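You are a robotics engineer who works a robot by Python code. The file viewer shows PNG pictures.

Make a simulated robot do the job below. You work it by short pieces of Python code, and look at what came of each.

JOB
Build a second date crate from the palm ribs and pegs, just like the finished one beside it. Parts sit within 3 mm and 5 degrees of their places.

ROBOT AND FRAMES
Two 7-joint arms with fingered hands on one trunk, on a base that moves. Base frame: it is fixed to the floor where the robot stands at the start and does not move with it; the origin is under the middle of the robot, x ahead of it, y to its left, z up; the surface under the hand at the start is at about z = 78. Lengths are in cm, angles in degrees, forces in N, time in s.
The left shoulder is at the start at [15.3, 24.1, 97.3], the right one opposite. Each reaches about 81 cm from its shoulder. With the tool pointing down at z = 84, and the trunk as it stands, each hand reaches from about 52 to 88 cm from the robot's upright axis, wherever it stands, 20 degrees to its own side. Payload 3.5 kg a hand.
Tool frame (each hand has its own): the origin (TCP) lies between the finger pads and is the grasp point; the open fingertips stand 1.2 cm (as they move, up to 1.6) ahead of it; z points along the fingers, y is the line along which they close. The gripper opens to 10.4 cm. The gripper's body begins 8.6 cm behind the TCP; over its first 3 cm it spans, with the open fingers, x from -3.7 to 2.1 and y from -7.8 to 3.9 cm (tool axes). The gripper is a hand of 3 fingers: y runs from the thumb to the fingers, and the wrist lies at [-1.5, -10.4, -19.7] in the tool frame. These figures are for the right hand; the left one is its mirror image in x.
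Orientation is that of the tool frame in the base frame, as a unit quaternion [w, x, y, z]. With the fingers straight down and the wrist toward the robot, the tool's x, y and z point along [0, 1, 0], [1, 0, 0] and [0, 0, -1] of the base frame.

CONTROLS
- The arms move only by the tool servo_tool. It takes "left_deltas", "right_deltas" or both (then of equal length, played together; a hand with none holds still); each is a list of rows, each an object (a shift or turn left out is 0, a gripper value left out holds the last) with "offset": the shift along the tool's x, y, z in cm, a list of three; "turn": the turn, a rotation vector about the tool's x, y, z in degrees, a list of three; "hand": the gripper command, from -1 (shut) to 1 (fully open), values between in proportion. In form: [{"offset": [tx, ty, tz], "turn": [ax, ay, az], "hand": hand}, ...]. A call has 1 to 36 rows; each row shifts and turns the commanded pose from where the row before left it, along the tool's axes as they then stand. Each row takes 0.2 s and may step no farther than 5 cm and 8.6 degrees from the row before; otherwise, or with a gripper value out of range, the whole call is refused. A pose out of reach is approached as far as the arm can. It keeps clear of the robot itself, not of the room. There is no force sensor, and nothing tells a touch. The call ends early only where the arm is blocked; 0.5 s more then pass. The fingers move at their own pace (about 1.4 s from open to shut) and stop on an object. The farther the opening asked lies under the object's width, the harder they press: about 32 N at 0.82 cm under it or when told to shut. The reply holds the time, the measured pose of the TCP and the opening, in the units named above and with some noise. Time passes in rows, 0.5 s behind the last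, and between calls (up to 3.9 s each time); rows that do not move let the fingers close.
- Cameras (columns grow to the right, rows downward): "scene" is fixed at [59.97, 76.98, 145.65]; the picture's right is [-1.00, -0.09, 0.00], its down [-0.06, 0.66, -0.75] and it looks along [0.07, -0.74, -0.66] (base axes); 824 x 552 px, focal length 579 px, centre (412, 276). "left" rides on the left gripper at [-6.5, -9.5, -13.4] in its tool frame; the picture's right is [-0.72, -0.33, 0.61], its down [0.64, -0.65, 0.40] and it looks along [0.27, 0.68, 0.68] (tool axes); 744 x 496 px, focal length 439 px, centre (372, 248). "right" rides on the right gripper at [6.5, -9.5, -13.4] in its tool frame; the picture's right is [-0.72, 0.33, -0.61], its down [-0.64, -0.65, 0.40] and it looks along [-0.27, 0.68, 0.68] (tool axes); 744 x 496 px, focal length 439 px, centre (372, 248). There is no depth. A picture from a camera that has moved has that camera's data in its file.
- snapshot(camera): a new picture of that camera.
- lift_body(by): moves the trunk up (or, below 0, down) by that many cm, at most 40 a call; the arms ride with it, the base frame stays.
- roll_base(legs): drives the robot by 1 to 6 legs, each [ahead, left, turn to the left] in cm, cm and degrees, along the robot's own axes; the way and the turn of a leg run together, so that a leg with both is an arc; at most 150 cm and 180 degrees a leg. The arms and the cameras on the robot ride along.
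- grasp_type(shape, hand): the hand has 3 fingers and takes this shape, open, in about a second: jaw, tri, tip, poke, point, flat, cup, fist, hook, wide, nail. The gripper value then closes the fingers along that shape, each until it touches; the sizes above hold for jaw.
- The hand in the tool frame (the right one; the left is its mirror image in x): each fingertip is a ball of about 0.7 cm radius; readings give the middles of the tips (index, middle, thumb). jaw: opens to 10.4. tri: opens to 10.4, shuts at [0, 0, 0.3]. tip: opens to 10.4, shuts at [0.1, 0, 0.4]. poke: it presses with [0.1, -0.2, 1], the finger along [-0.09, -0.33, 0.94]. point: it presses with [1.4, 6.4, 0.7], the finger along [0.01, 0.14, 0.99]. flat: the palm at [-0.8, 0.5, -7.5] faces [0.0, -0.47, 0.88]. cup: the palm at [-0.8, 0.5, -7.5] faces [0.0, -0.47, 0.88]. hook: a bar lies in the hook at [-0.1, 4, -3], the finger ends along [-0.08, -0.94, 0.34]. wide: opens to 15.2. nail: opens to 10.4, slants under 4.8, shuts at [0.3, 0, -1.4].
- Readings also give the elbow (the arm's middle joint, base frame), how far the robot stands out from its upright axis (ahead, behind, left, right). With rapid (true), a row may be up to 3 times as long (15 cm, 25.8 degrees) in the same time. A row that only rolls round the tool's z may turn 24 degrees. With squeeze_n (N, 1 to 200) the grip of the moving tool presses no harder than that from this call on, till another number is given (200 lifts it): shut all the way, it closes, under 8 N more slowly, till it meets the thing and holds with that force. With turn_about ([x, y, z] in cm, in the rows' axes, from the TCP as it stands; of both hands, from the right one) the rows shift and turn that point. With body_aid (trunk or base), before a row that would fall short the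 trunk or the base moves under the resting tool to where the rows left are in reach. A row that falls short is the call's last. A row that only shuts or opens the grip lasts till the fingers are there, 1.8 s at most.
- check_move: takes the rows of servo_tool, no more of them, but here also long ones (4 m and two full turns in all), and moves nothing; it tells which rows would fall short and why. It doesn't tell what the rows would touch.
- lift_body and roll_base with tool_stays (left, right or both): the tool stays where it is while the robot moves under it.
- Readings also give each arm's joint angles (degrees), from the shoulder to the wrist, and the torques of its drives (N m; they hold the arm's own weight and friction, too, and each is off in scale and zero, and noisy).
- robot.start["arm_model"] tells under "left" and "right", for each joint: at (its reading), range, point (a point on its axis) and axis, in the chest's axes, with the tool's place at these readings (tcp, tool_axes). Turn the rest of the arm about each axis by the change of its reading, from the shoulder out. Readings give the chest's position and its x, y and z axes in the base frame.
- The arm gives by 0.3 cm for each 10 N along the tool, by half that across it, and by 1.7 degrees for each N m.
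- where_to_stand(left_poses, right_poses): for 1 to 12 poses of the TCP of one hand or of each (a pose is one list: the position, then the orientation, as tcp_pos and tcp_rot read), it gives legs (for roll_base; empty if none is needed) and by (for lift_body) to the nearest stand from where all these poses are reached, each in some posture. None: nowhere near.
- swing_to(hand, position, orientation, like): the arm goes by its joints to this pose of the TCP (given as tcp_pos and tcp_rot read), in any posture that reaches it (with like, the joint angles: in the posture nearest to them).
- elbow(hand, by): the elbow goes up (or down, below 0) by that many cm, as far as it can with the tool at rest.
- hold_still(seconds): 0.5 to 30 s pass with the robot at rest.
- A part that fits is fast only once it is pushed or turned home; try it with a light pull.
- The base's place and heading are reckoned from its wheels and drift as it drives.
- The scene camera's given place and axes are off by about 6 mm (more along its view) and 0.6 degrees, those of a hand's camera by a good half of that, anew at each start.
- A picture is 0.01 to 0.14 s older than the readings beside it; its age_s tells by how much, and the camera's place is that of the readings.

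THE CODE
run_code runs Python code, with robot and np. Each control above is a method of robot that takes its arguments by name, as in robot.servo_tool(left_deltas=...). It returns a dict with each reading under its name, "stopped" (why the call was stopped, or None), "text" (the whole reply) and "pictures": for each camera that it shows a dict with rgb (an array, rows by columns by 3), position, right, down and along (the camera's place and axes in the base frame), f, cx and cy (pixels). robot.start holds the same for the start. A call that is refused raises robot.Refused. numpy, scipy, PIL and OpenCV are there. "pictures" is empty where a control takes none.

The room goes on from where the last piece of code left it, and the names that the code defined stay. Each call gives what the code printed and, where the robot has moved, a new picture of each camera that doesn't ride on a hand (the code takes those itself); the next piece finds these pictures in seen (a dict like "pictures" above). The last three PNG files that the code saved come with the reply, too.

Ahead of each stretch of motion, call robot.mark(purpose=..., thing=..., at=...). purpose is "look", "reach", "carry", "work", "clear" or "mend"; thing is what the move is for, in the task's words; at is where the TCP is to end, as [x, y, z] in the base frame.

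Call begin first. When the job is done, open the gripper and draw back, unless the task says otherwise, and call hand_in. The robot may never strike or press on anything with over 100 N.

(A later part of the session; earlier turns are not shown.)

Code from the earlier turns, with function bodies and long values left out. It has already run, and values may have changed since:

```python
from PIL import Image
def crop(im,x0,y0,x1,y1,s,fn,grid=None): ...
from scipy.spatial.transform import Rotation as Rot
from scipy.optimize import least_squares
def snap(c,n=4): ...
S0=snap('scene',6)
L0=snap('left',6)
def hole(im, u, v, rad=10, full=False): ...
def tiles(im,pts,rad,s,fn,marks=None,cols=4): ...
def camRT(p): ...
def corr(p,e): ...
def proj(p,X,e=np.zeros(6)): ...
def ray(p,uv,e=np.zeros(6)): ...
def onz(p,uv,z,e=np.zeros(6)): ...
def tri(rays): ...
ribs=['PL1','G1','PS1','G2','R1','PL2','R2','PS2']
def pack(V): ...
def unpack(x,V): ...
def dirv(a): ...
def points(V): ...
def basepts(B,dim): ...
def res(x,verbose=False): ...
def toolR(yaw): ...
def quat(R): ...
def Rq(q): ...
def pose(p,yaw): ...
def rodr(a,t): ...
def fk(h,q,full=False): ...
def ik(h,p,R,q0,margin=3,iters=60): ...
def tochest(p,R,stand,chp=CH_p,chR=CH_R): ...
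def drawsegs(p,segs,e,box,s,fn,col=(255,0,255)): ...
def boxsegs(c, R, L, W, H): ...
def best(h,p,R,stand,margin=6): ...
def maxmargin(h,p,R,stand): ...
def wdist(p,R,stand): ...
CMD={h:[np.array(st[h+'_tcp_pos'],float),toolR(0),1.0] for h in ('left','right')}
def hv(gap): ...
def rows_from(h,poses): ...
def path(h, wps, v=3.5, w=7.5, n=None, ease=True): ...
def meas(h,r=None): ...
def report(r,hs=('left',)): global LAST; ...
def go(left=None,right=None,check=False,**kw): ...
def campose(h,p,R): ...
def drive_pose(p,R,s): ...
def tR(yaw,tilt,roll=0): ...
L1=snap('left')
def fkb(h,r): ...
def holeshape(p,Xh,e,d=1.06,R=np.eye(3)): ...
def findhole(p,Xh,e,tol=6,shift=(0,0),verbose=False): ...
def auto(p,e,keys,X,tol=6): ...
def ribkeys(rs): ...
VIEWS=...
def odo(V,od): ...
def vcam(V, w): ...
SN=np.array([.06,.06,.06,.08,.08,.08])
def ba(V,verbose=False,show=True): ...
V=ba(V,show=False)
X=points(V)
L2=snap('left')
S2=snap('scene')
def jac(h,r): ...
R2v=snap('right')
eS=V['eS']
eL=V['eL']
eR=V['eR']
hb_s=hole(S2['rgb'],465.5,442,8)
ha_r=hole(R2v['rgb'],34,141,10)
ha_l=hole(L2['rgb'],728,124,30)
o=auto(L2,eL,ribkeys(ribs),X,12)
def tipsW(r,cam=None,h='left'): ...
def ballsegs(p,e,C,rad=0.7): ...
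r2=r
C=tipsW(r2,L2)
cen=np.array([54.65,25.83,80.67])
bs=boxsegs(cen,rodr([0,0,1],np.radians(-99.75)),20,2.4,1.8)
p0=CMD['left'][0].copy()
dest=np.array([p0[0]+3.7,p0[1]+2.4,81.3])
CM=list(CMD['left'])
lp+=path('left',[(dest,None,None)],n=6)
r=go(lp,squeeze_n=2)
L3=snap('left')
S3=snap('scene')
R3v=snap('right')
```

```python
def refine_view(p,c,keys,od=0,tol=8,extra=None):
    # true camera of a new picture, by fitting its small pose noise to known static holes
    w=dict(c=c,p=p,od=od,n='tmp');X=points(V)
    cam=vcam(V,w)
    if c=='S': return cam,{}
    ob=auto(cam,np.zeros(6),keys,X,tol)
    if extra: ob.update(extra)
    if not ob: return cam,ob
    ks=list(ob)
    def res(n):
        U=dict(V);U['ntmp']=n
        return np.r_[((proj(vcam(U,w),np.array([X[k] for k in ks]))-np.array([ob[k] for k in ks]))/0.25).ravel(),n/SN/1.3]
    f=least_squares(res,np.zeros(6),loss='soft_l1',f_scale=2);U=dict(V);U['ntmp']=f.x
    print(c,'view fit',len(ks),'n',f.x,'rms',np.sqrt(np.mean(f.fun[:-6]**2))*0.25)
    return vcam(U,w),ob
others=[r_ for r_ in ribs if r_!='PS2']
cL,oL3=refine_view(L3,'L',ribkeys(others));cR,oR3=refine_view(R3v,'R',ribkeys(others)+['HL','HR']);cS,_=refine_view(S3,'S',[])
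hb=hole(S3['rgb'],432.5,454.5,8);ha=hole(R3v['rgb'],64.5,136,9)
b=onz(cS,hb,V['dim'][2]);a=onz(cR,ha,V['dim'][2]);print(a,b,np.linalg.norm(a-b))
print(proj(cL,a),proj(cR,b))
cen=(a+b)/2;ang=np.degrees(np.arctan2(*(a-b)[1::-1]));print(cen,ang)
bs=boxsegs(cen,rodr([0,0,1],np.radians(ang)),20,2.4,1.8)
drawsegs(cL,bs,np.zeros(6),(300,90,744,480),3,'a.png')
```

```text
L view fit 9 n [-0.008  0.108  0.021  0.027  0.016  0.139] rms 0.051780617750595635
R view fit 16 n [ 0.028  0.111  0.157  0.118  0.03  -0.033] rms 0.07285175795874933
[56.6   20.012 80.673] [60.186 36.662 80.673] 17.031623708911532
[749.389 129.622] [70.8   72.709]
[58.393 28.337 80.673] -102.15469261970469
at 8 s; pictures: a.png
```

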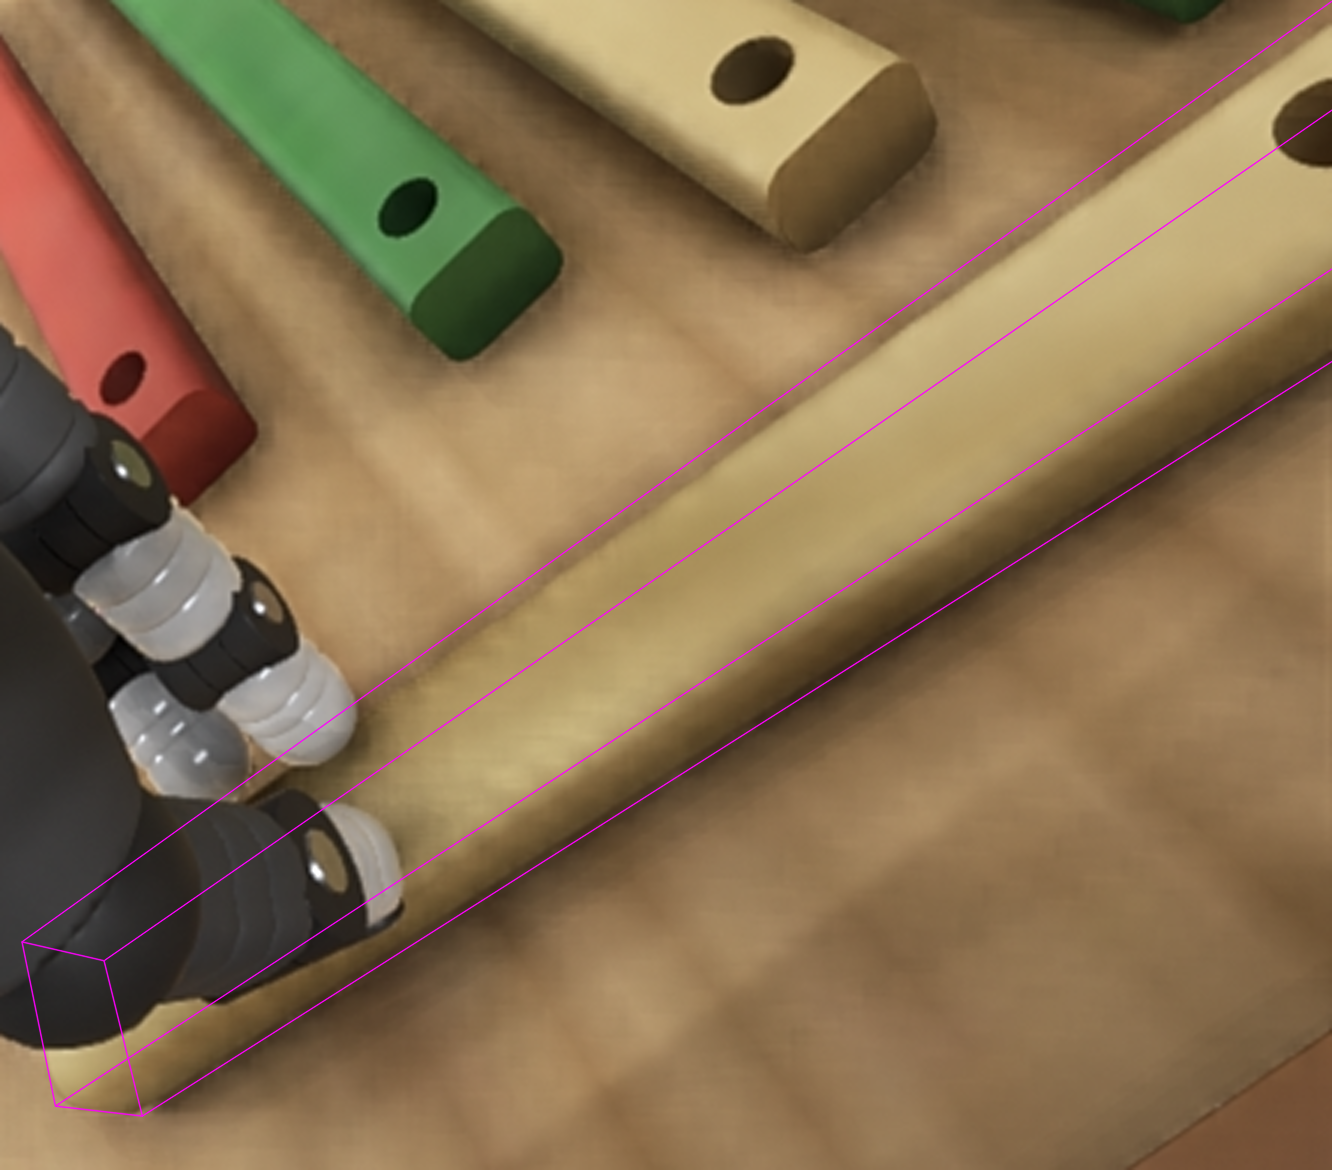

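```python
VIEWS+= [dict(c='L',p=L3,ob=oL3,od=0,n='L3'),dict(c='R',p=R3v,ob=oR3,od=0,n='R3')]
p0=CMD['left'][0].copy();yaw=ang+90;zg=80.08
robot.mark(purpose='reach',thing='plain short palm rib',at=[float(cen[0]),float(cen[1]),zg])
lp=path('left',[(p0+[0,0,1.3],None,None)],n=1,ease=False)
CM=list(CMD['left']);CMD['left']=list(lp[-1])
lp+=path('left',[([cen[0]+0.5,cen[1]+1.0,83.6],yaw,hv(3.8))],n=3,ease=False);CMD['left']=list(lp[-1])
lp+=path('left',[([cen[0],cen[1],82.6],yaw,None),([cen[0],cen[1],zg],yaw,None)],n=6);CMD['left']=CM
print(np.array([[*a[0],a[2]] for a in lp]))
r=go(lp,squeeze_n=6)
L4=snap('left');S4=snap('scene');R4v=snap('right')
Image.fromarray(L4['rgb']).save('l.png');crop(S4['rgb'],380,330,530,490,6,'a.png');crop(R4v['rgb'],20,30,140,170,7,'r.png',20)
print(tipsW(r,L4))
```

```text
[[60.932 32.617 82.6   -1.   ]
 [60.252 31.524 82.933 -0.756]
 [59.573 30.43  83.267 -0.513]
 [58.893 29.337 83.6   -0.269]
 [58.699 28.95  83.36  -0.269]
 [58.414 28.38  82.794 -0.269]
 [58.393 28.337 82.033 -0.269]
 [58.393 28.337 81.127 -0.269]
 [58.393 28.337 80.409 -0.269]
 [58.393 28.337 80.08  -0.269]]
t 10.2 stopped None chest [13.28, -0.06, 98.23]
left pos [58.15 28.35 80.17] cmd [58.393 28.337 80.08 ] rot err(base) [ 0.233 -0.106 -0.025] gap 3.85
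  tips [[-0.55, 2.64, 0.4], [1.15, 2.57, 0.4], [0.01, -2.73, 0.32]] q [110.7, 69.9, -84.0, 119.9, 68.2, -65.8, 42.0] tau [12.33, -0.24, 6.73, -0.39, -0.42, 0.38, 0.03] elbow [28.1, 51.49, 97.53]
[[60.601 27.264 79.748]
 [60.891 28.941 79.755]
 [55.47  28.944 79.825]]
at 10 s; pictures: scene, l.png, a.png, r.png
```

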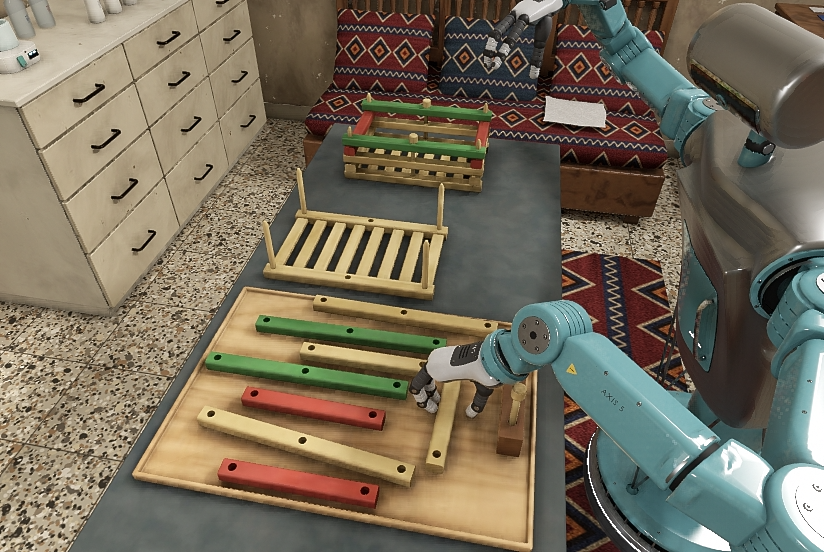

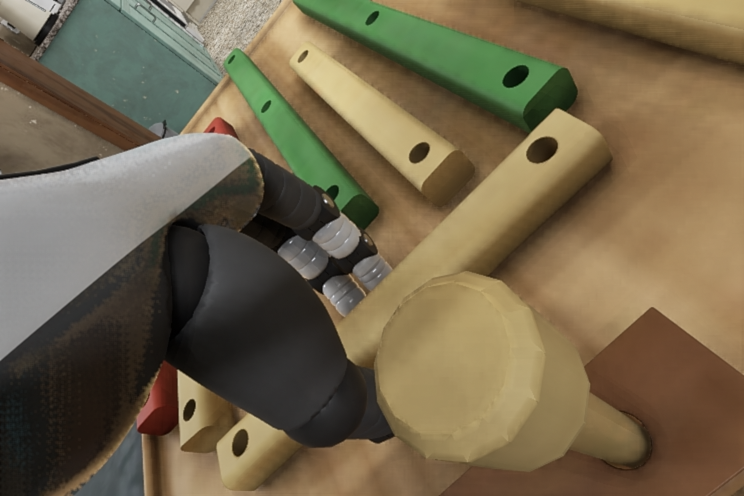

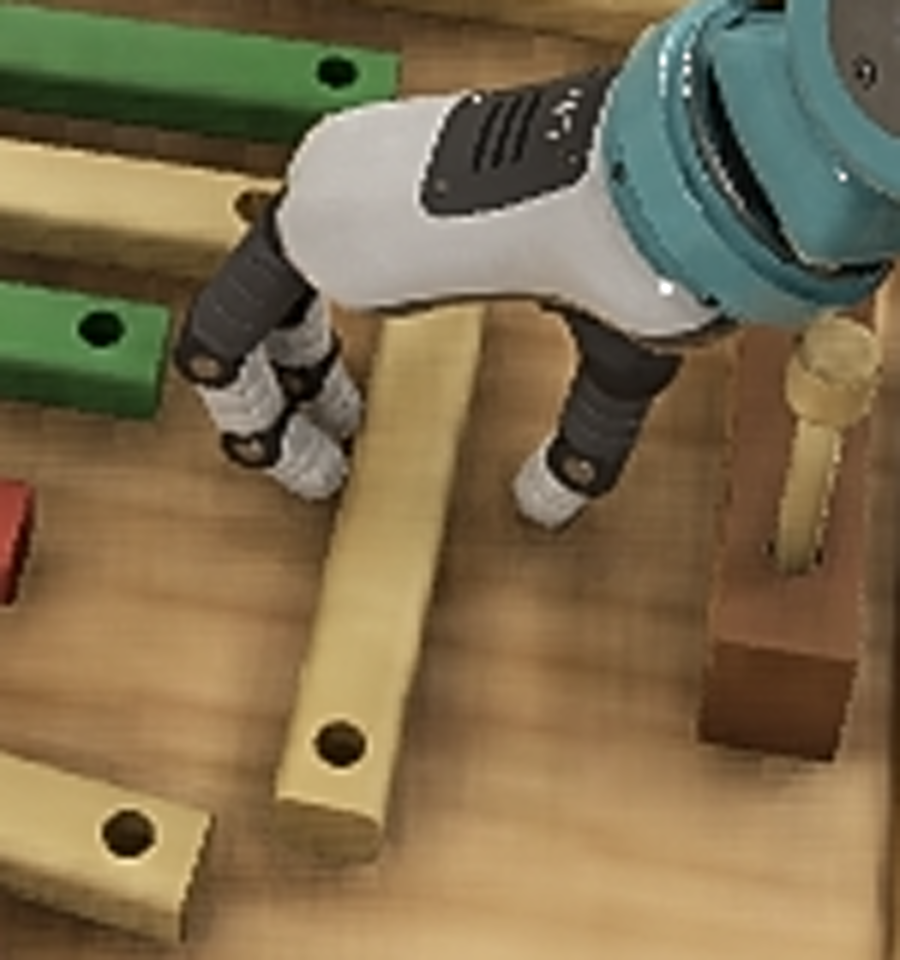

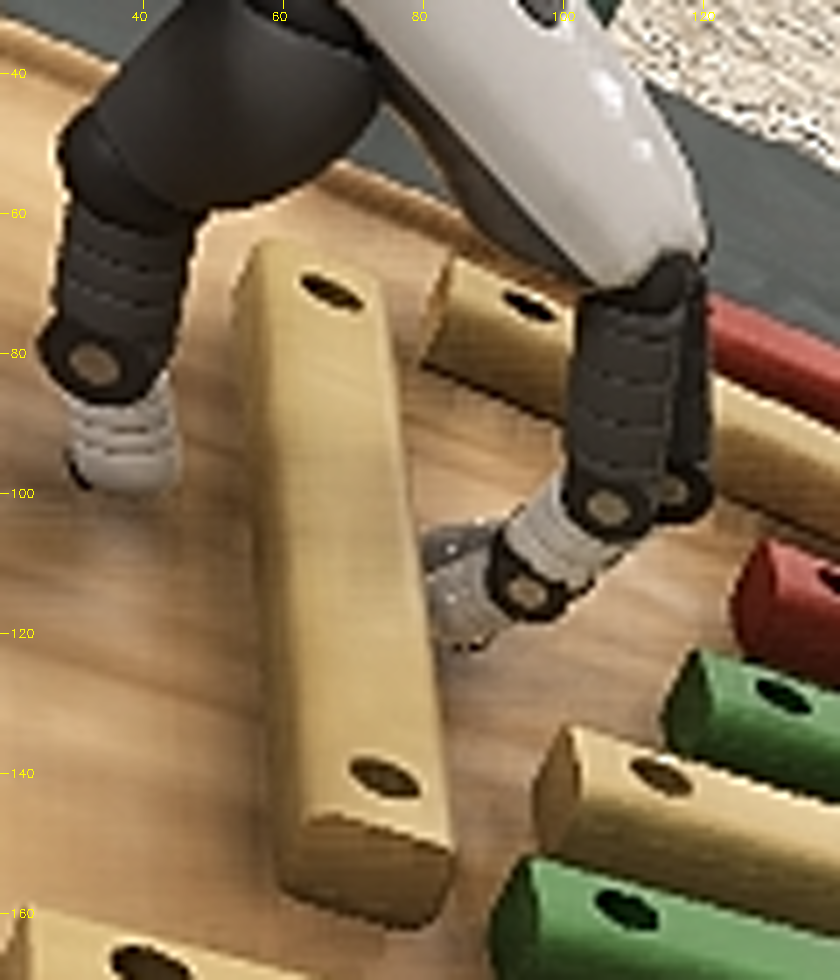

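```python
CMD['left'][0]=CMD['left'][0]+[-0.23,0,0.06]
cL,oL4=refine_view(L4,'L',ribkeys(others));cS,_=refine_view(S4,'S',[])
hb=hole(S4['rgb'],436.3,453.5,8);ha=hole(L4['rgb'],542,150,24);hb2=hole(L4['rgb'],240,442,20)
zr=V['dim'][2]
b=onz(cS,hb,zr);a=onz(cL,ha,zr);b2=onz(cL,hb2,zr);print(a,b,b2,np.linalg.norm(a-b2))
cen=(a+b2)/2;ang=np.degrees(np.arctan2(*(a-b2)[1::-1]));print(cen,ang)
VIEWS+= [dict(c='L',p=L4,ob=oL4,od=0,n='L4')]
tgt=np.array([cen[0],cen[1],80.1])
lp=path('left',[(tgt,ang+90,None)],n=2,ease=False)
lp+=[(lp[-1][0],lp[-1][1],-1.0)]
r=go(lp,squeeze_n=6)
L5=snap('left');S5=snap('scene');R5v=snap('right')
Image.fromarray(L5['rgb']).save('l.png');crop(S5['rgb'],380,330,530,490,6,'a.png');crop(R5v['rgb'],20,30,140,170,7,'r.png',20)
```

```text
L view fit 7 n [ 0.046  0.004 -0.038 -0.065  0.074  0.012] rms 0.04319173780633458
[57.6   19.6   80.673] [59.726 36.474 80.673] [59.712 36.473 80.673] 17.00500933787262
[58.656 28.037 80.673] -97.13323012879205
t 12.2 stopped None chest [13.27, -0.06, 98.23]
left pos [58.7  28.01 80.19] cmd [58.656 28.037 80.1  ] rot err(base) [ 0.238 -0.096 -0.085] gap 2.08
  tips [[-0.61, 1.75, 0.44], [1.15, 1.65, 0.38], [-0.03, -1.94, 0.35]] q [110.7, 68.0, -84.0, 120.0, 64.9, -68.9, 48.9] tau [12.65, 0.38, 6.68, -0.05, -0.49, 0.36, 0.02] elbow [29.06, 50.98, 97.46]
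at 12 s; pictures: scene, l.png, a.png, r.png
```

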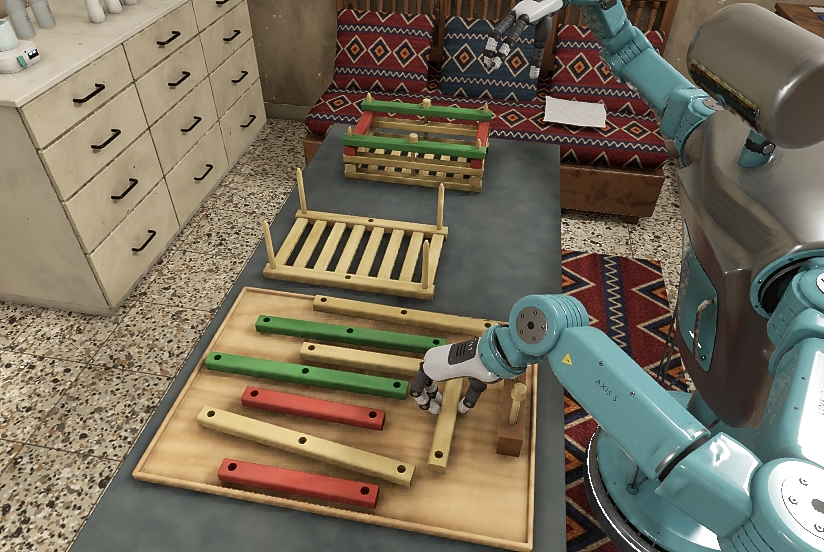

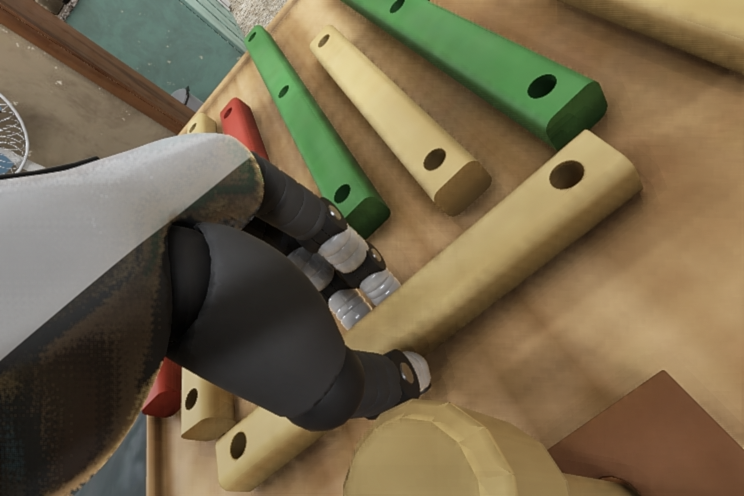

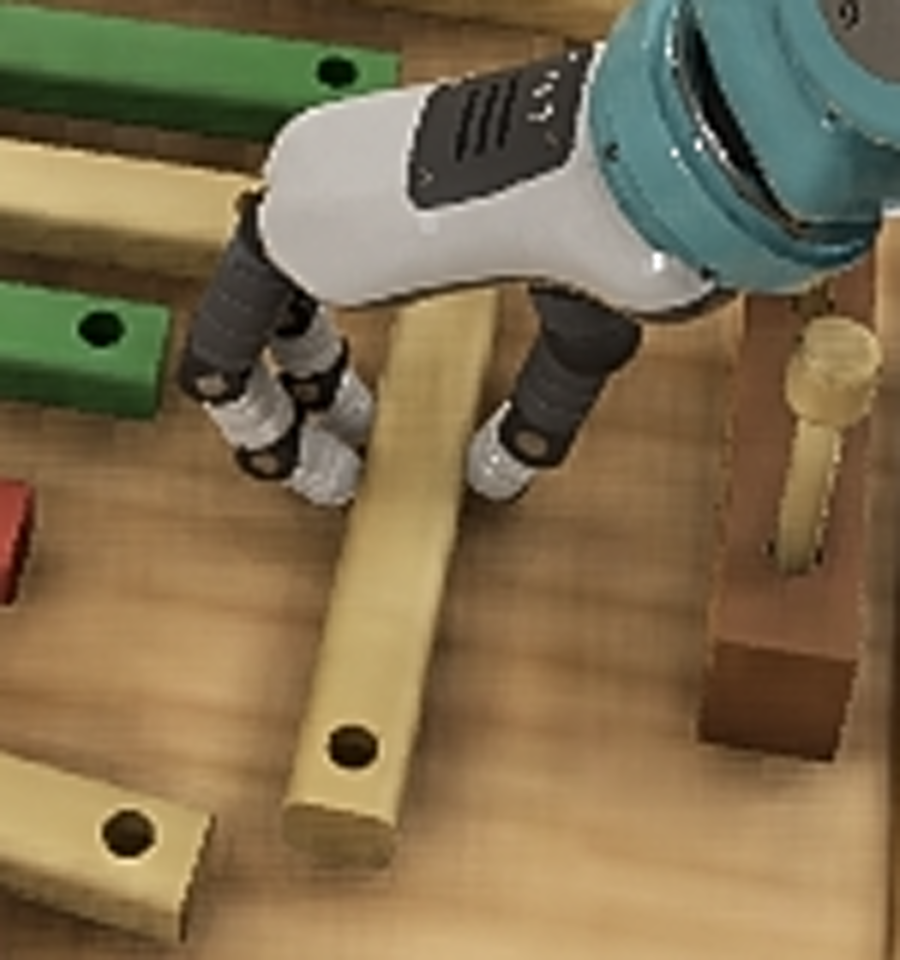

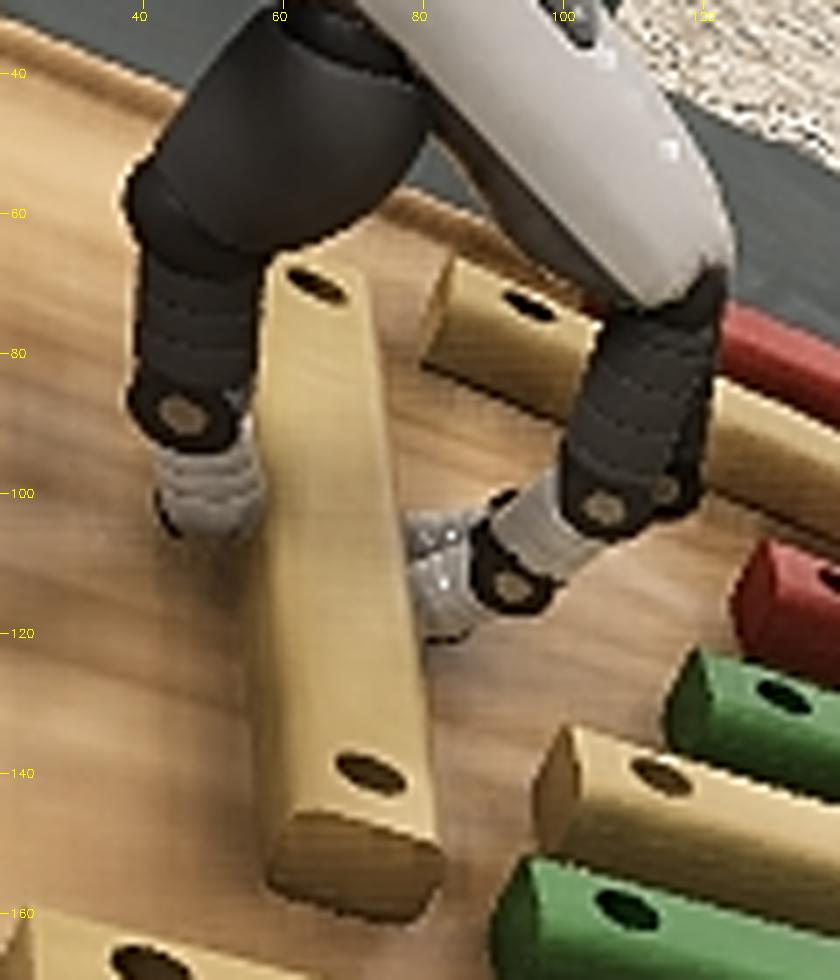

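```python
X=points(V);near=(X['TLN']+X['TRN'])/2;zt=V['dim'][4]
p0=CMD['left'][0].copy()
hov=np.array([near[0]+0.1,near[1],zt+2.2])
robot.mark(purpose='carry',thing='plain short palm rib',at=[float(near[0]),float(near[1]),81.4])
lp=path('left',[(p0+[0,0,2.0],None,None)],n=2,ease=False)
lp[0]=(p0+[0,0,0.7],lp[0][1],lp[0][2])
CM=list(CMD['left']);CMD['left']=list(lp[-1])
lp+=path('left',[(p0+[0.3,-1.5,8.5],None,None),([60.8,17,93.3],-6,None),([62.9,1,93.6],V['base'][2],None),(hov,V['base'][2],None)],v=3.2);CMD['left']=CM
print(np.array([a[0] for a in lp]).round(1).tolist())
r=go(lp)
L6=snap('left');S6=snap('scene');R6v=snap('right')
Image.fromarray(L6['rgb']).save('l.png');crop(S6['rgb'],370,130,520,300,6,'a.png');Image.fromarray(R6v['rgb']).save('r.png')
```

```text
[[58.7, 28.0, 80.8], [58.7, 28.0, 82.1], [58.7, 28.0, 83.6], [58.8, 27.4, 86.4], [59.0, 26.5, 88.7], [59.3, 24.7, 90.5], [59.9, 22.0, 92.0], [60.5, 18.9, 93.0], [60.9, 16.1, 93.3], [61.4, 13.3, 93.4], [61.8, 10.4, 93.5], [62.2, 7.5, 93.6], [62.5, 4.6, 93.6], [62.8, 1.7, 93.6], [63.1, -1.1, 93.2], [63.2, -3.1, 92.6], [63.2, -3.9, 92.3]]
t 16.1 stopped None chest [13.28, -0.06, 98.24]
left pos [63.23 -4.05 92.3 ] cmd [63.238 -3.916 92.262] rot err(base) [ 0.084  0.078 -0.168] gap 1.85
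  tips [[-0.61, 1.75, 0.44], [1.15, 1.65, 0.38], [0.02, -1.81, 0.26]] q [127.5, 5.9, -83.0, 80.9, 69.6, -88.2, 69.4] tau [18.76, 1.65, 6.45, -0.81, -0.81, 0.27, 0.04] elbow [44.27, 24.41, 106.38]
at 16 s; pictures: scene, l.png, a.png, r.png
```

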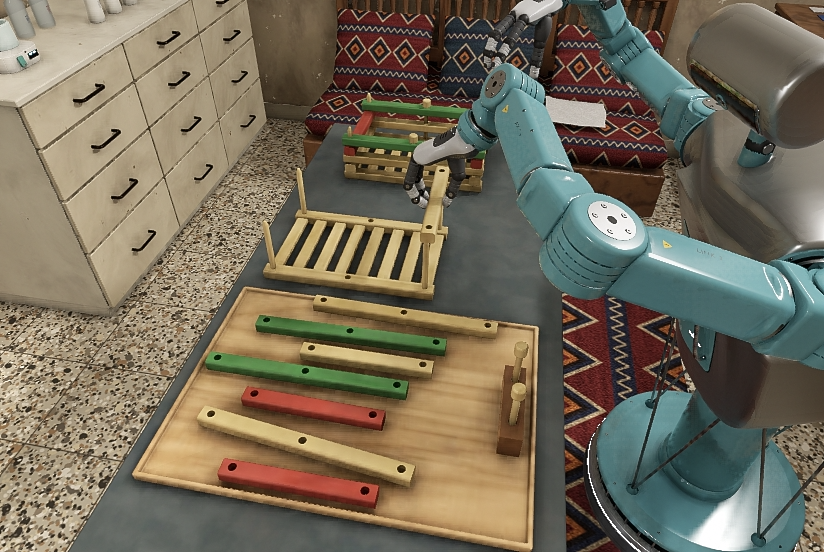

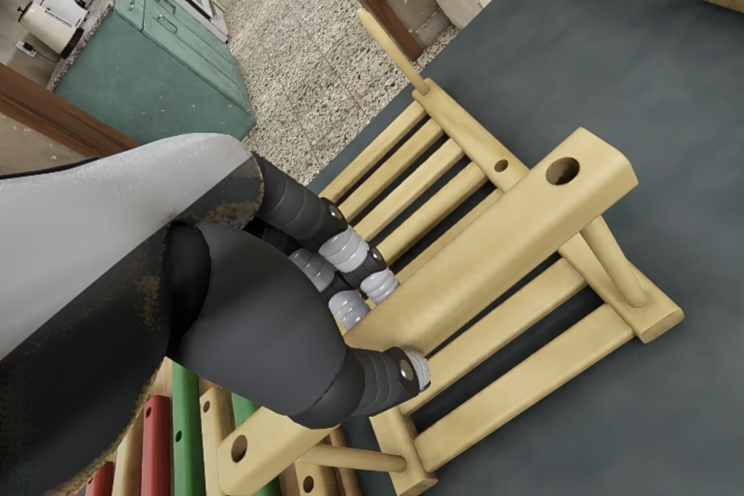

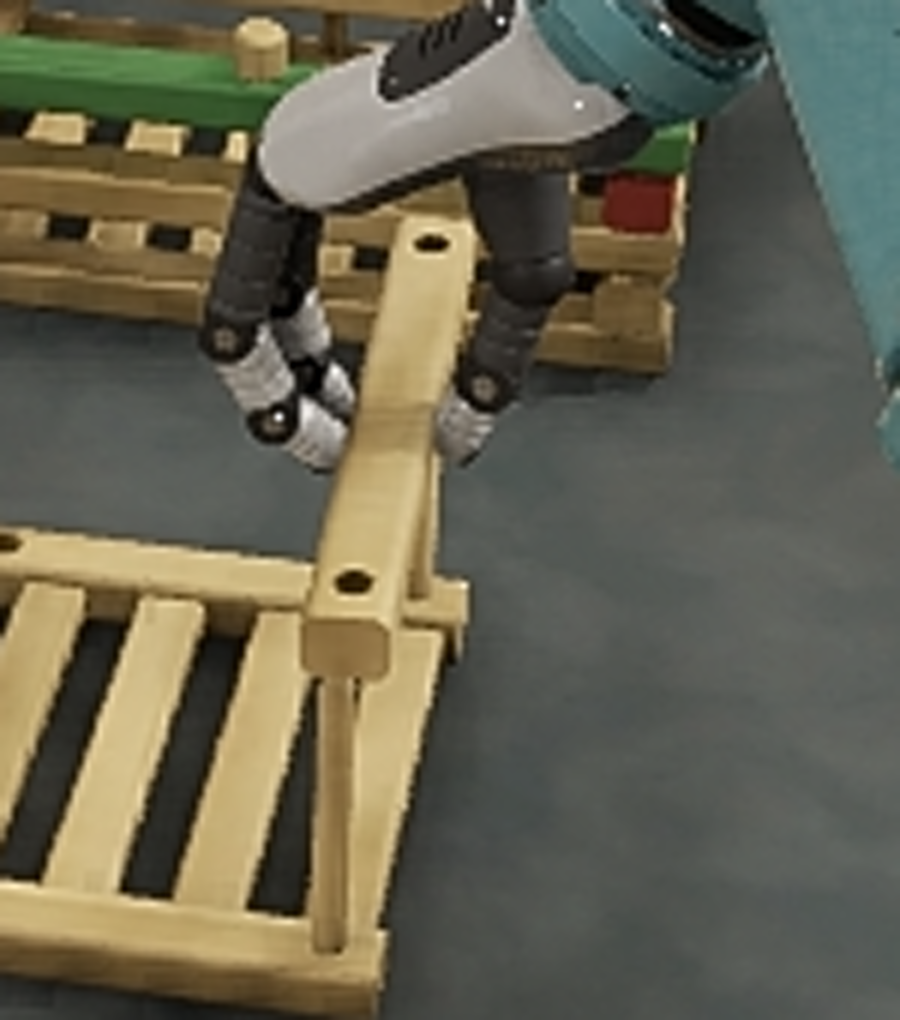

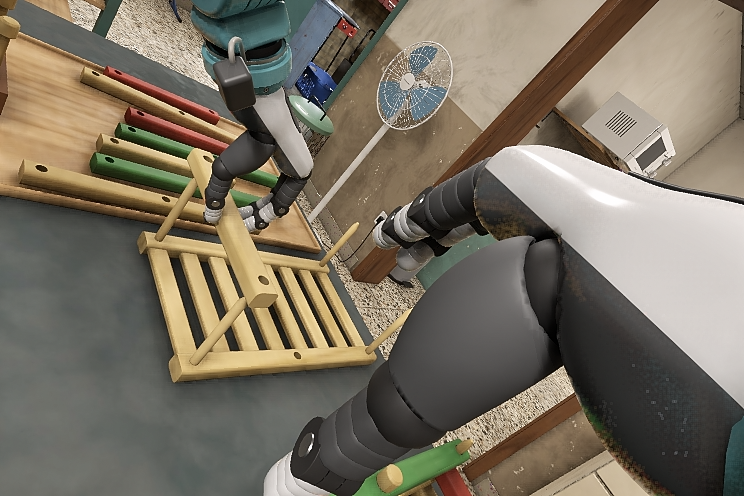

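```python
Z6=np.zeros(6)
cL,oL6=refine_view(L6,'L',ribkeys(others)+['HL','HR']);cR,oR6=refine_view(R6v,'R',ribkeys(others)+['HL','HR']);cS,_=refine_view(S6,'S',[])
print(oL6.keys(),oR6.keys())
def held_guess(Ls,off=(0,-0.08,-0.55)):
    p,R,_=CMD['left'];c=p+R@np.array(off)
    return {'a':c-R[:,0]*Ls/2,'b':c+R[:,0]*Ls/2,'m':c}
def held_fit(cams,Ls,guess=None,tol=(4,12,7),verbose=True,manual=None):
    G=guess or held_guess(Ls);ob=[]
    for (nm,cam),t in zip(cams,tol):
        for k in ('amb' if Ls>20 else 'ab'):
            h=findhole(cam,G[k],Z6,t)
            if manual and (nm,k) in manual: h=manual[(nm,k)]
            if h is not None: ob.append((nm,cam,k,np.array(h,float)))
    d0=(G['b']-G['a'])/Ls
    def pts(x):
        d=dirv(x[3])*np.cos(np.radians(x[4]))+[0,0,np.sin(np.radians(x[4]))]
        return {'a':x[:3]-d*Ls/2,'b':x[:3]+d*Ls/2,'m':x[:3]}
    x0=np.r_[G['m'],np.degrees(np.arctan2(d0[1],d0[0])),np.degrees(np.arcsin(d0[2]))]
    def res(x):
        P=pts(x);o=[]
        for nm,cam,k,h in ob:
            dist=np.linalg.norm(P[k]-cam['position'])
            o.append((proj(cam,P[k])-h)/np.hypot(0.15,0.025*cam['f']/dist))
        return np.r_[np.concatenate(o),(x-x0)/[1,1,.5,4,4]]
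    f=least_squares(res,x0);P=pts(f.x)
    if verbose:
        print('held',f.x,'sd',np.sqrt(np.diag(np.linalg.inv(f.jac.T@f.jac))))
        for nm,cam,k,h in ob: print('  ',nm,k,h,proj(cam,P[k])-h)
    return P,f.x
Pn,xn=held_fit([('S',cS),('L',cL),('R',cR)],17)
print(Pn['a']-X['TRN'],Pn['b']-X['TLN'])
def ribsegs(P,L,roll=0,W=2.3,H=1.8,rr=0.4):
    d=(P['b']-P['a']);d/=np.linalg.norm(d);s=np.cross([0,0,1],d);s/=np.linalg.norm(s);R=np.array([d,s,np.cross(d,s)]).T@rodr([1,0,0],np.radians(roll))
    prof=[]
    for cy,cz,a0 in [(W/2-rr,-rr,0),(-W/2+rr,-rr,90),(-W/2+rr,-H+rr,180),(W/2-rr,-H+rr,270)]:
        for a in np.radians(a0+np.linspace(0,90,5)): prof.append((cy+rr*np.cos(a),cz+rr*np.sin(a)))
    prof.append(prof[0]);out=[]
    for e in (-L/2,L/2): out.append([P['m']+R@[e,y,z] for y,z in prof])
    for i in (2,7,12,17): out.append([P['m']+R@[e,*prof[i]] for e in (-L/2,L/2)])
    return out
def postsegs(X,keys,r=0.45):
    s=[];th=np.linspace(0,2*np.pi,17)
    for k in keys:
        T=X['T'+k];B=X['B'+k]
        for c,rr in ((T,0.2),(T-[0,0,1.0],r),(B,r)): s.append([c+rr*np.array([np.cos(t),np.sin(t),0]) for t in th])
    return s
sg_=ribsegs(Pn,20)+postsegs(X,['LN','RN','LF','RF'])
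drawsegs(cL,sg_,Z6,(200,100,700,496),3,'a.png');drawsegs(cR,sg_,Z6,(140,135,300,375),6,'b.png');drawsegs(cS,sg_,Z6,(405,155,465,295),9,'c.png')
```

```text
L view fit 5 n [ 0.062  0.072 -0.041 -0.136  0.007  0.047] rms 0.074088099231184
R view fit 9 n [ 0.07   0.128  0.012  0.044 -0.03  -0.023] rms 0.08145824978479622
dict_keys(['PL1m', 'PS1a', 'G2m', 'R1a', 'HR']) dict_keys(['PL1m', 'PL1b', 'G1b', 'PS1b', 'G2b', 'PL2m', 'PL2b', 'R2b', 'HR'])
held [63.027 -4.08  92.688 86.527 -0.098] sd [0.015 0.015 0.018 0.103 0.12 ]
   S a [441.956 170.647] [0.089 0.129]
   S b [428.955 227.107] [0.01  0.065]
   L a [562.614 171.323] [ 0.115 -0.215]
   L b [239.195 448.785] [-0.105 -0.018]
   R a [263.625 280.287] [ 0.121 -0.036]
[ 0.082 -0.18   2.641] [-0.303 -0.148  2.612]
at 16 s; pictures: a.png, b.png, c.png
```

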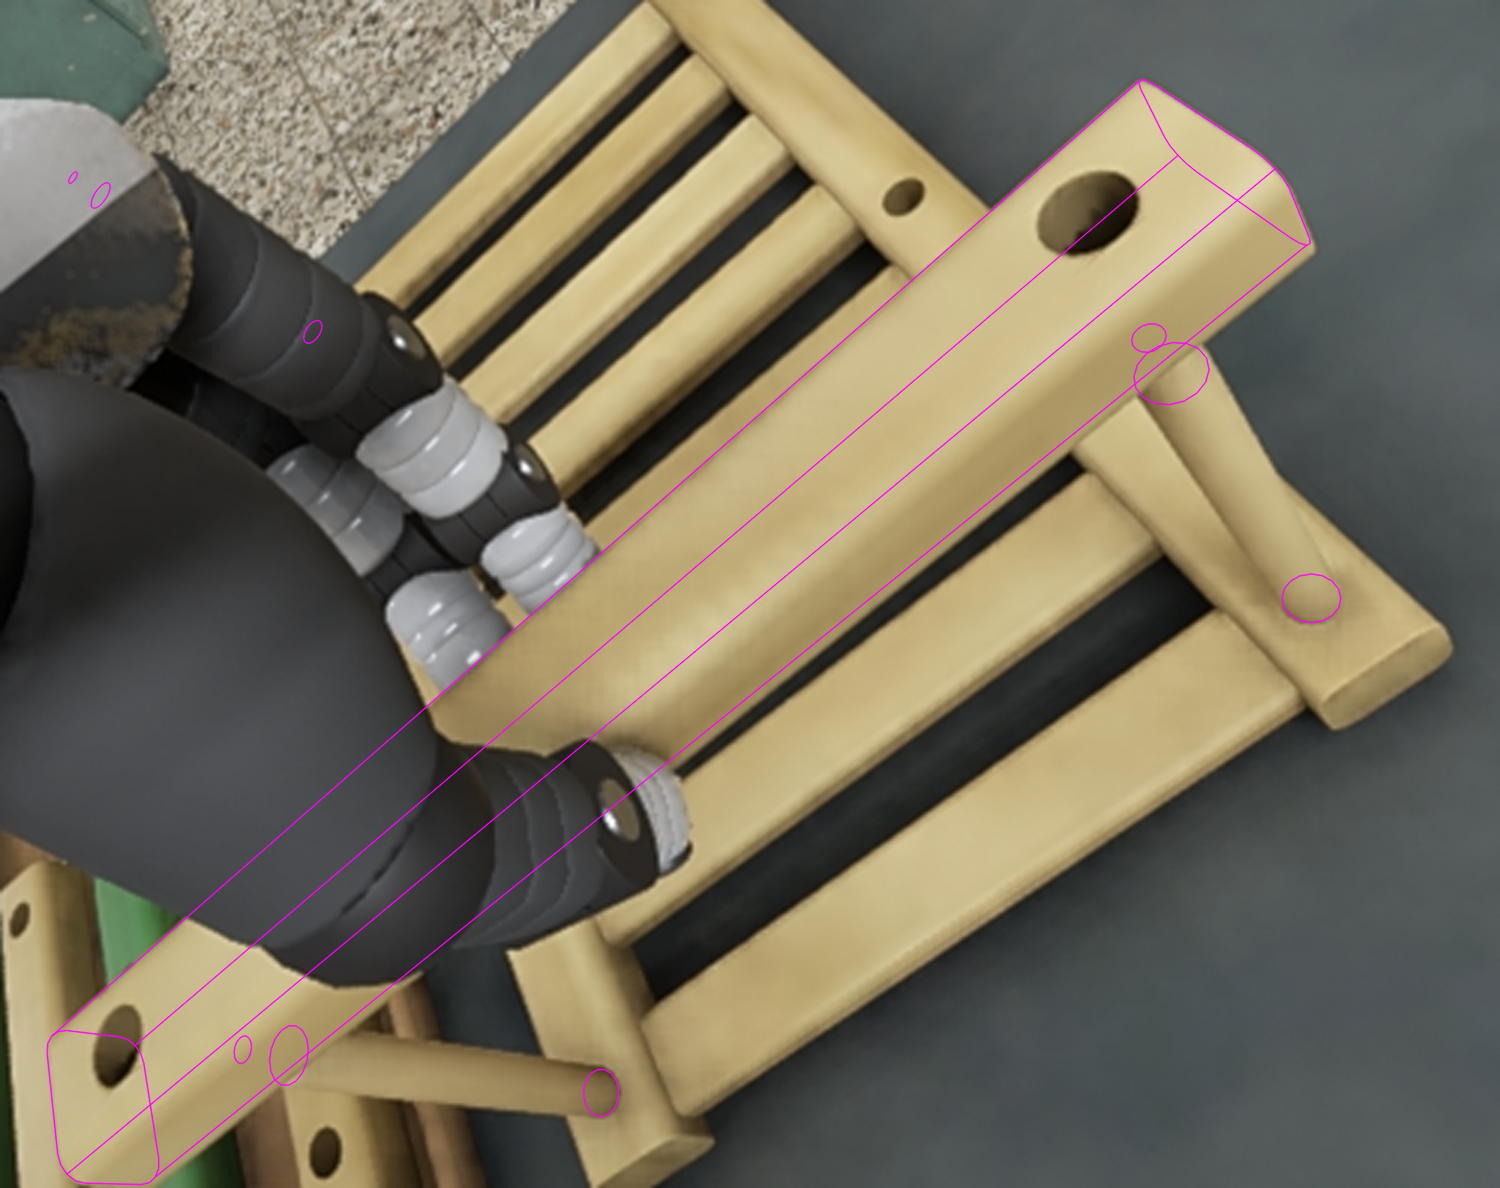

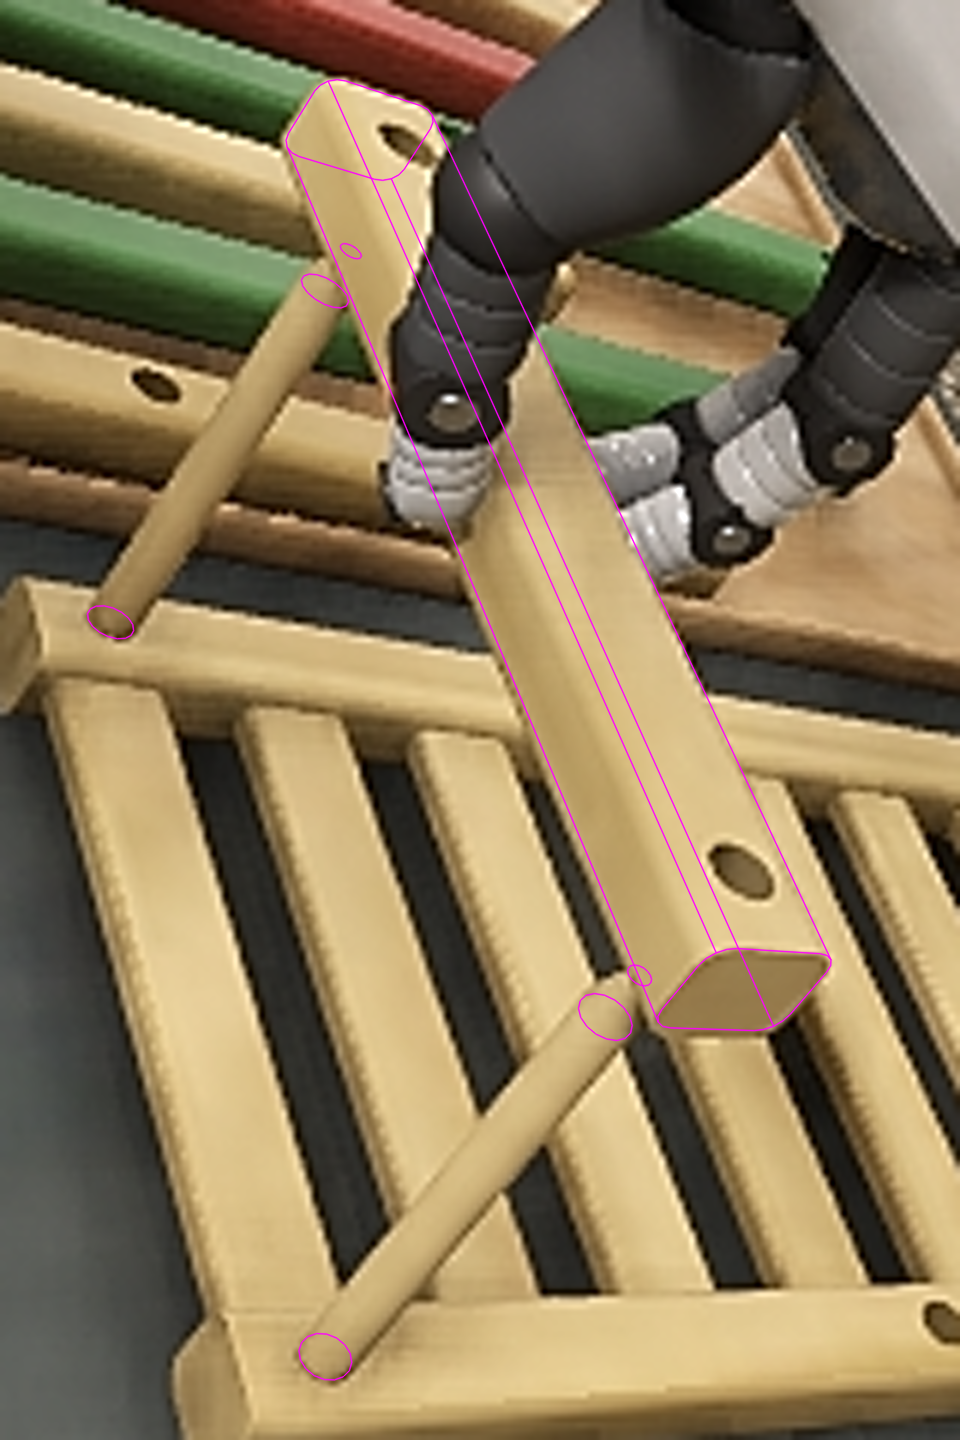

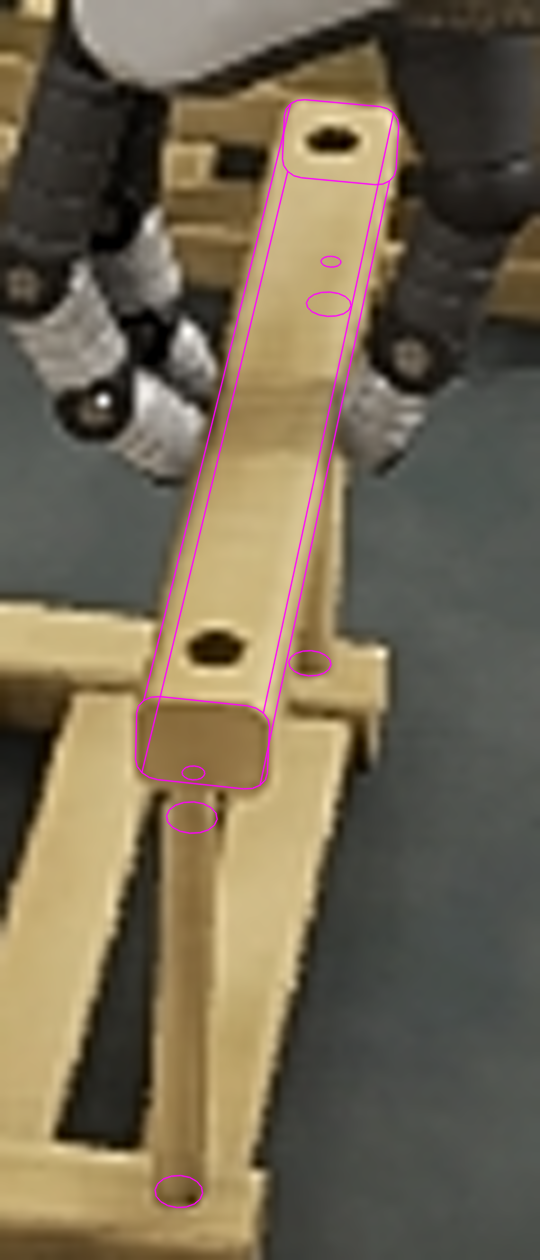

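```python
VIEWS+= [dict(c='L',p=L6,ob=oL6,od=0,n='L6')]
def align(P,Ta,Tb,od=0,level=True):
    # rigid correction (world) that brings held holes a,b over Ta,Tb; returns new cmd pose
    d=(P['b']-P['a']);d/=np.linalg.norm(d);t=(Tb-Ta)*[1,1,0];t/=np.linalg.norm(t)
    if not level: d=d*[1,1,0];d/=np.linalg.norm(d)
    ax=np.cross(d,t);dR=Rot.from_rotvec(ax/max(1e-9,np.linalg.norm(ax))*np.arcsin(np.linalg.norm(ax))).as_matrix()
    Rz,tz=odo(V,od);p,R,_=CMD['left'];pw=Rz@p+tz
    m=(Ta+Tb)/2;m=np.array([m[0],m[1],P['m'][2]])
    pn=m+dR@(pw-P['m'])
    return Rz.T@(pn-tz),Rz.T@dR@Rz@R
pn,Rn=align(Pn,X['TRN'],X['TLN']);print(pn-CMD['left'][0])
top_off=Pn['m'][2]-pn[2]
lp=[(pn+[0,0,-dz],Rn,-1.0) for dz in (0.25,0.55,1.0,1.6,2.3,3.0)]
r=go(lp)
L7=snap('left');S7=snap('scene');R7v=snap('right')
Image.fromarray(L7['rgb']).save('l.png');crop(S7['rgb'],390,150,490,300,6,'a.png');crop(R7v['rgb'],130,130,330,390,4,'r.png')
```

```text
[0.114 0.16  0.   ]
t 17.7 stopped None chest [13.27, -0.06, 98.24]
left pos [63.36 -3.71 89.36] cmd [63.352 -3.756 89.262] rot err(base) [-0.174  0.094  0.078] gap 1.81
  tips [[-0.49, 1.66, 0.36], [1.15, 1.65, 0.38], [0.02, -1.81, 0.26]] q [124.4, 7.3, -84.4, 83.7, 66.9, -86.1, 70.4] tau [18.62, 1.4, 6.22, -1.1, -0.99, 0.26, 0.02] elbow [44.79, 25.11, 104.37]
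at 18 s; pictures: scene, l.png, a.png, r.png
```

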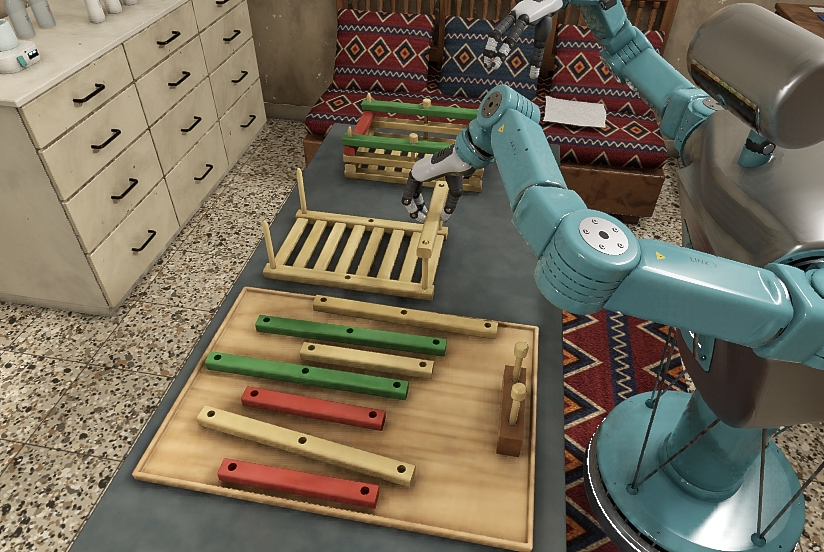

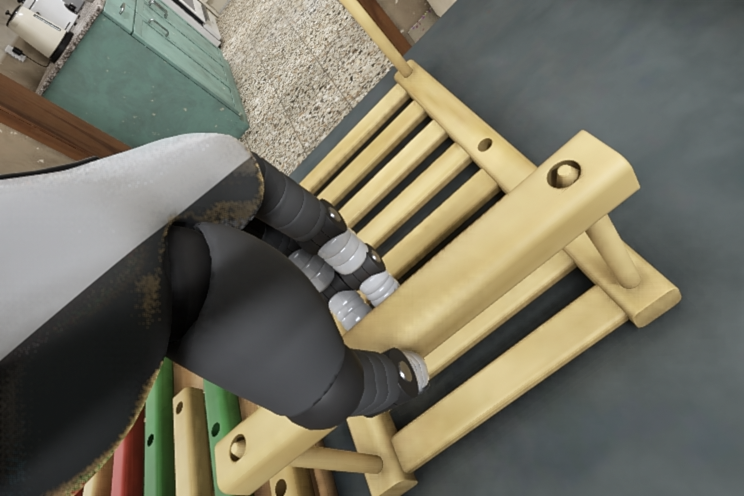

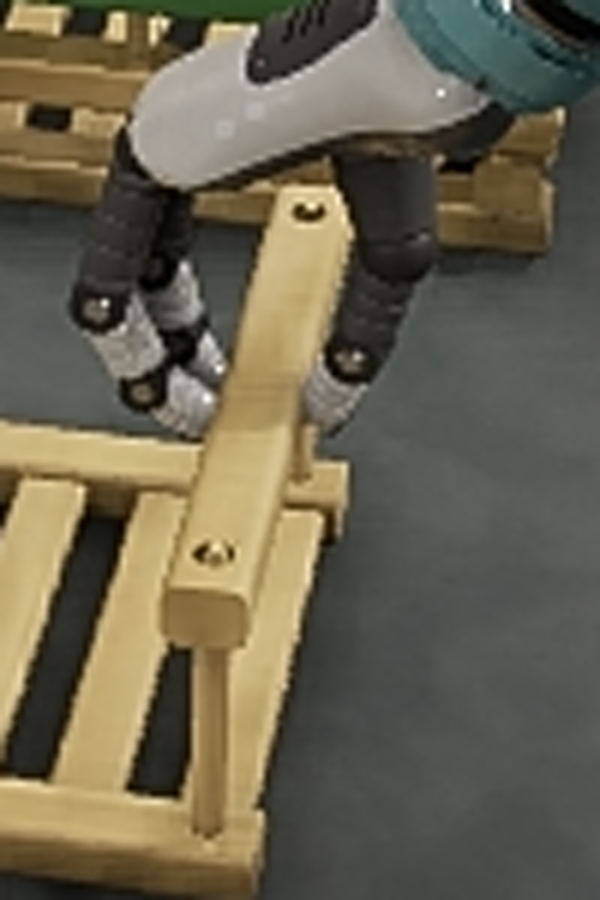

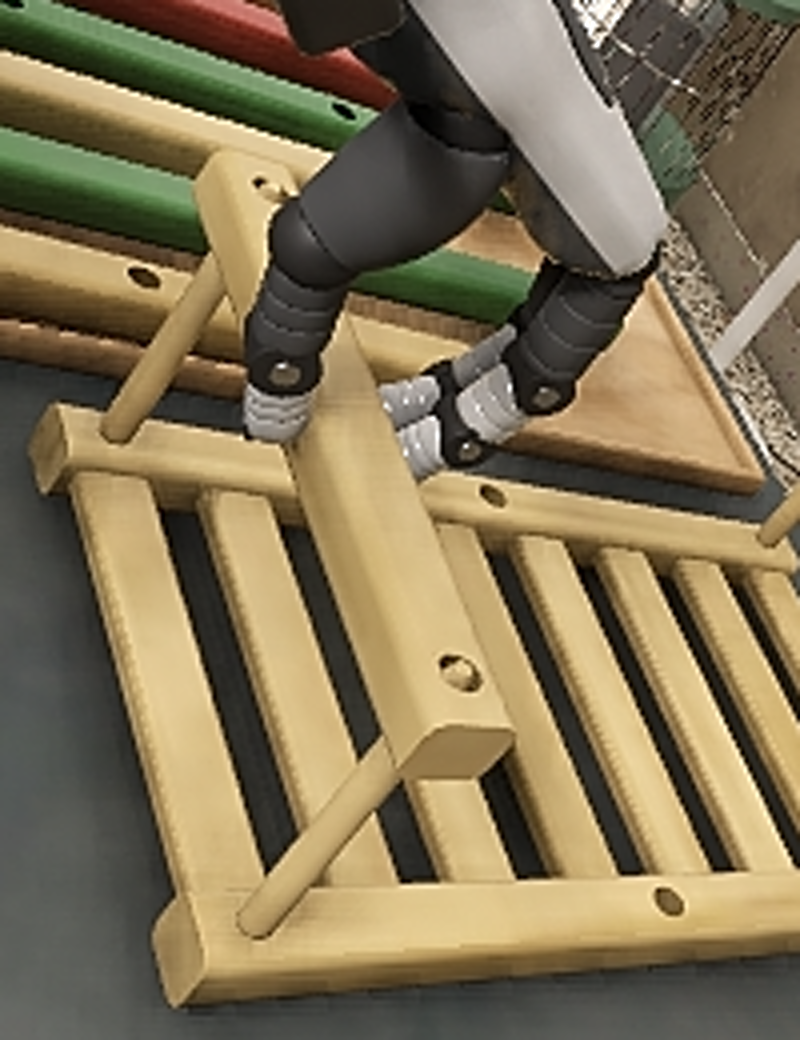

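```python
zf=V['dim'][3]+1.8-top_off+0.03;print(zf)
lp=path('left',[([pn[0],pn[1],zf],Rn,None)],v=1.5)
r=go(lp)
L8=snap('left');S8=snap('scene');R8v=snap('right')
Image.fromarray(L8['rgb']).save('l.png');crop(S8['rgb'],390,170,490,310,6,'a.png');crop(R8v['rgb'],110,130,330,400,4,'r.png')
```

```text
81.47241200328551
t 19.5 stopped None chest [13.42, -0.02, 98.13]
left pos [63.34 -3.84 81.7 ] cmd [63.352 -3.756 81.472] rot err(base) [-0.174  0.094  0.078] gap 1.81
  tips [[-0.49, 1.66, 0.36], [1.15, 1.65, 0.38], [0.02, -1.81, 0.26]] q [117.7, 8.6, -90.0, 88.2, 60.1, -81.1, 76.2] tau [17.72, 0.74, 5.91, -0.42, -0.51, 0.19, 0.01] elbow [45.49, 25.58, 100.29]
at 20 s; pictures: scene, l.png, a.png, r.png
```

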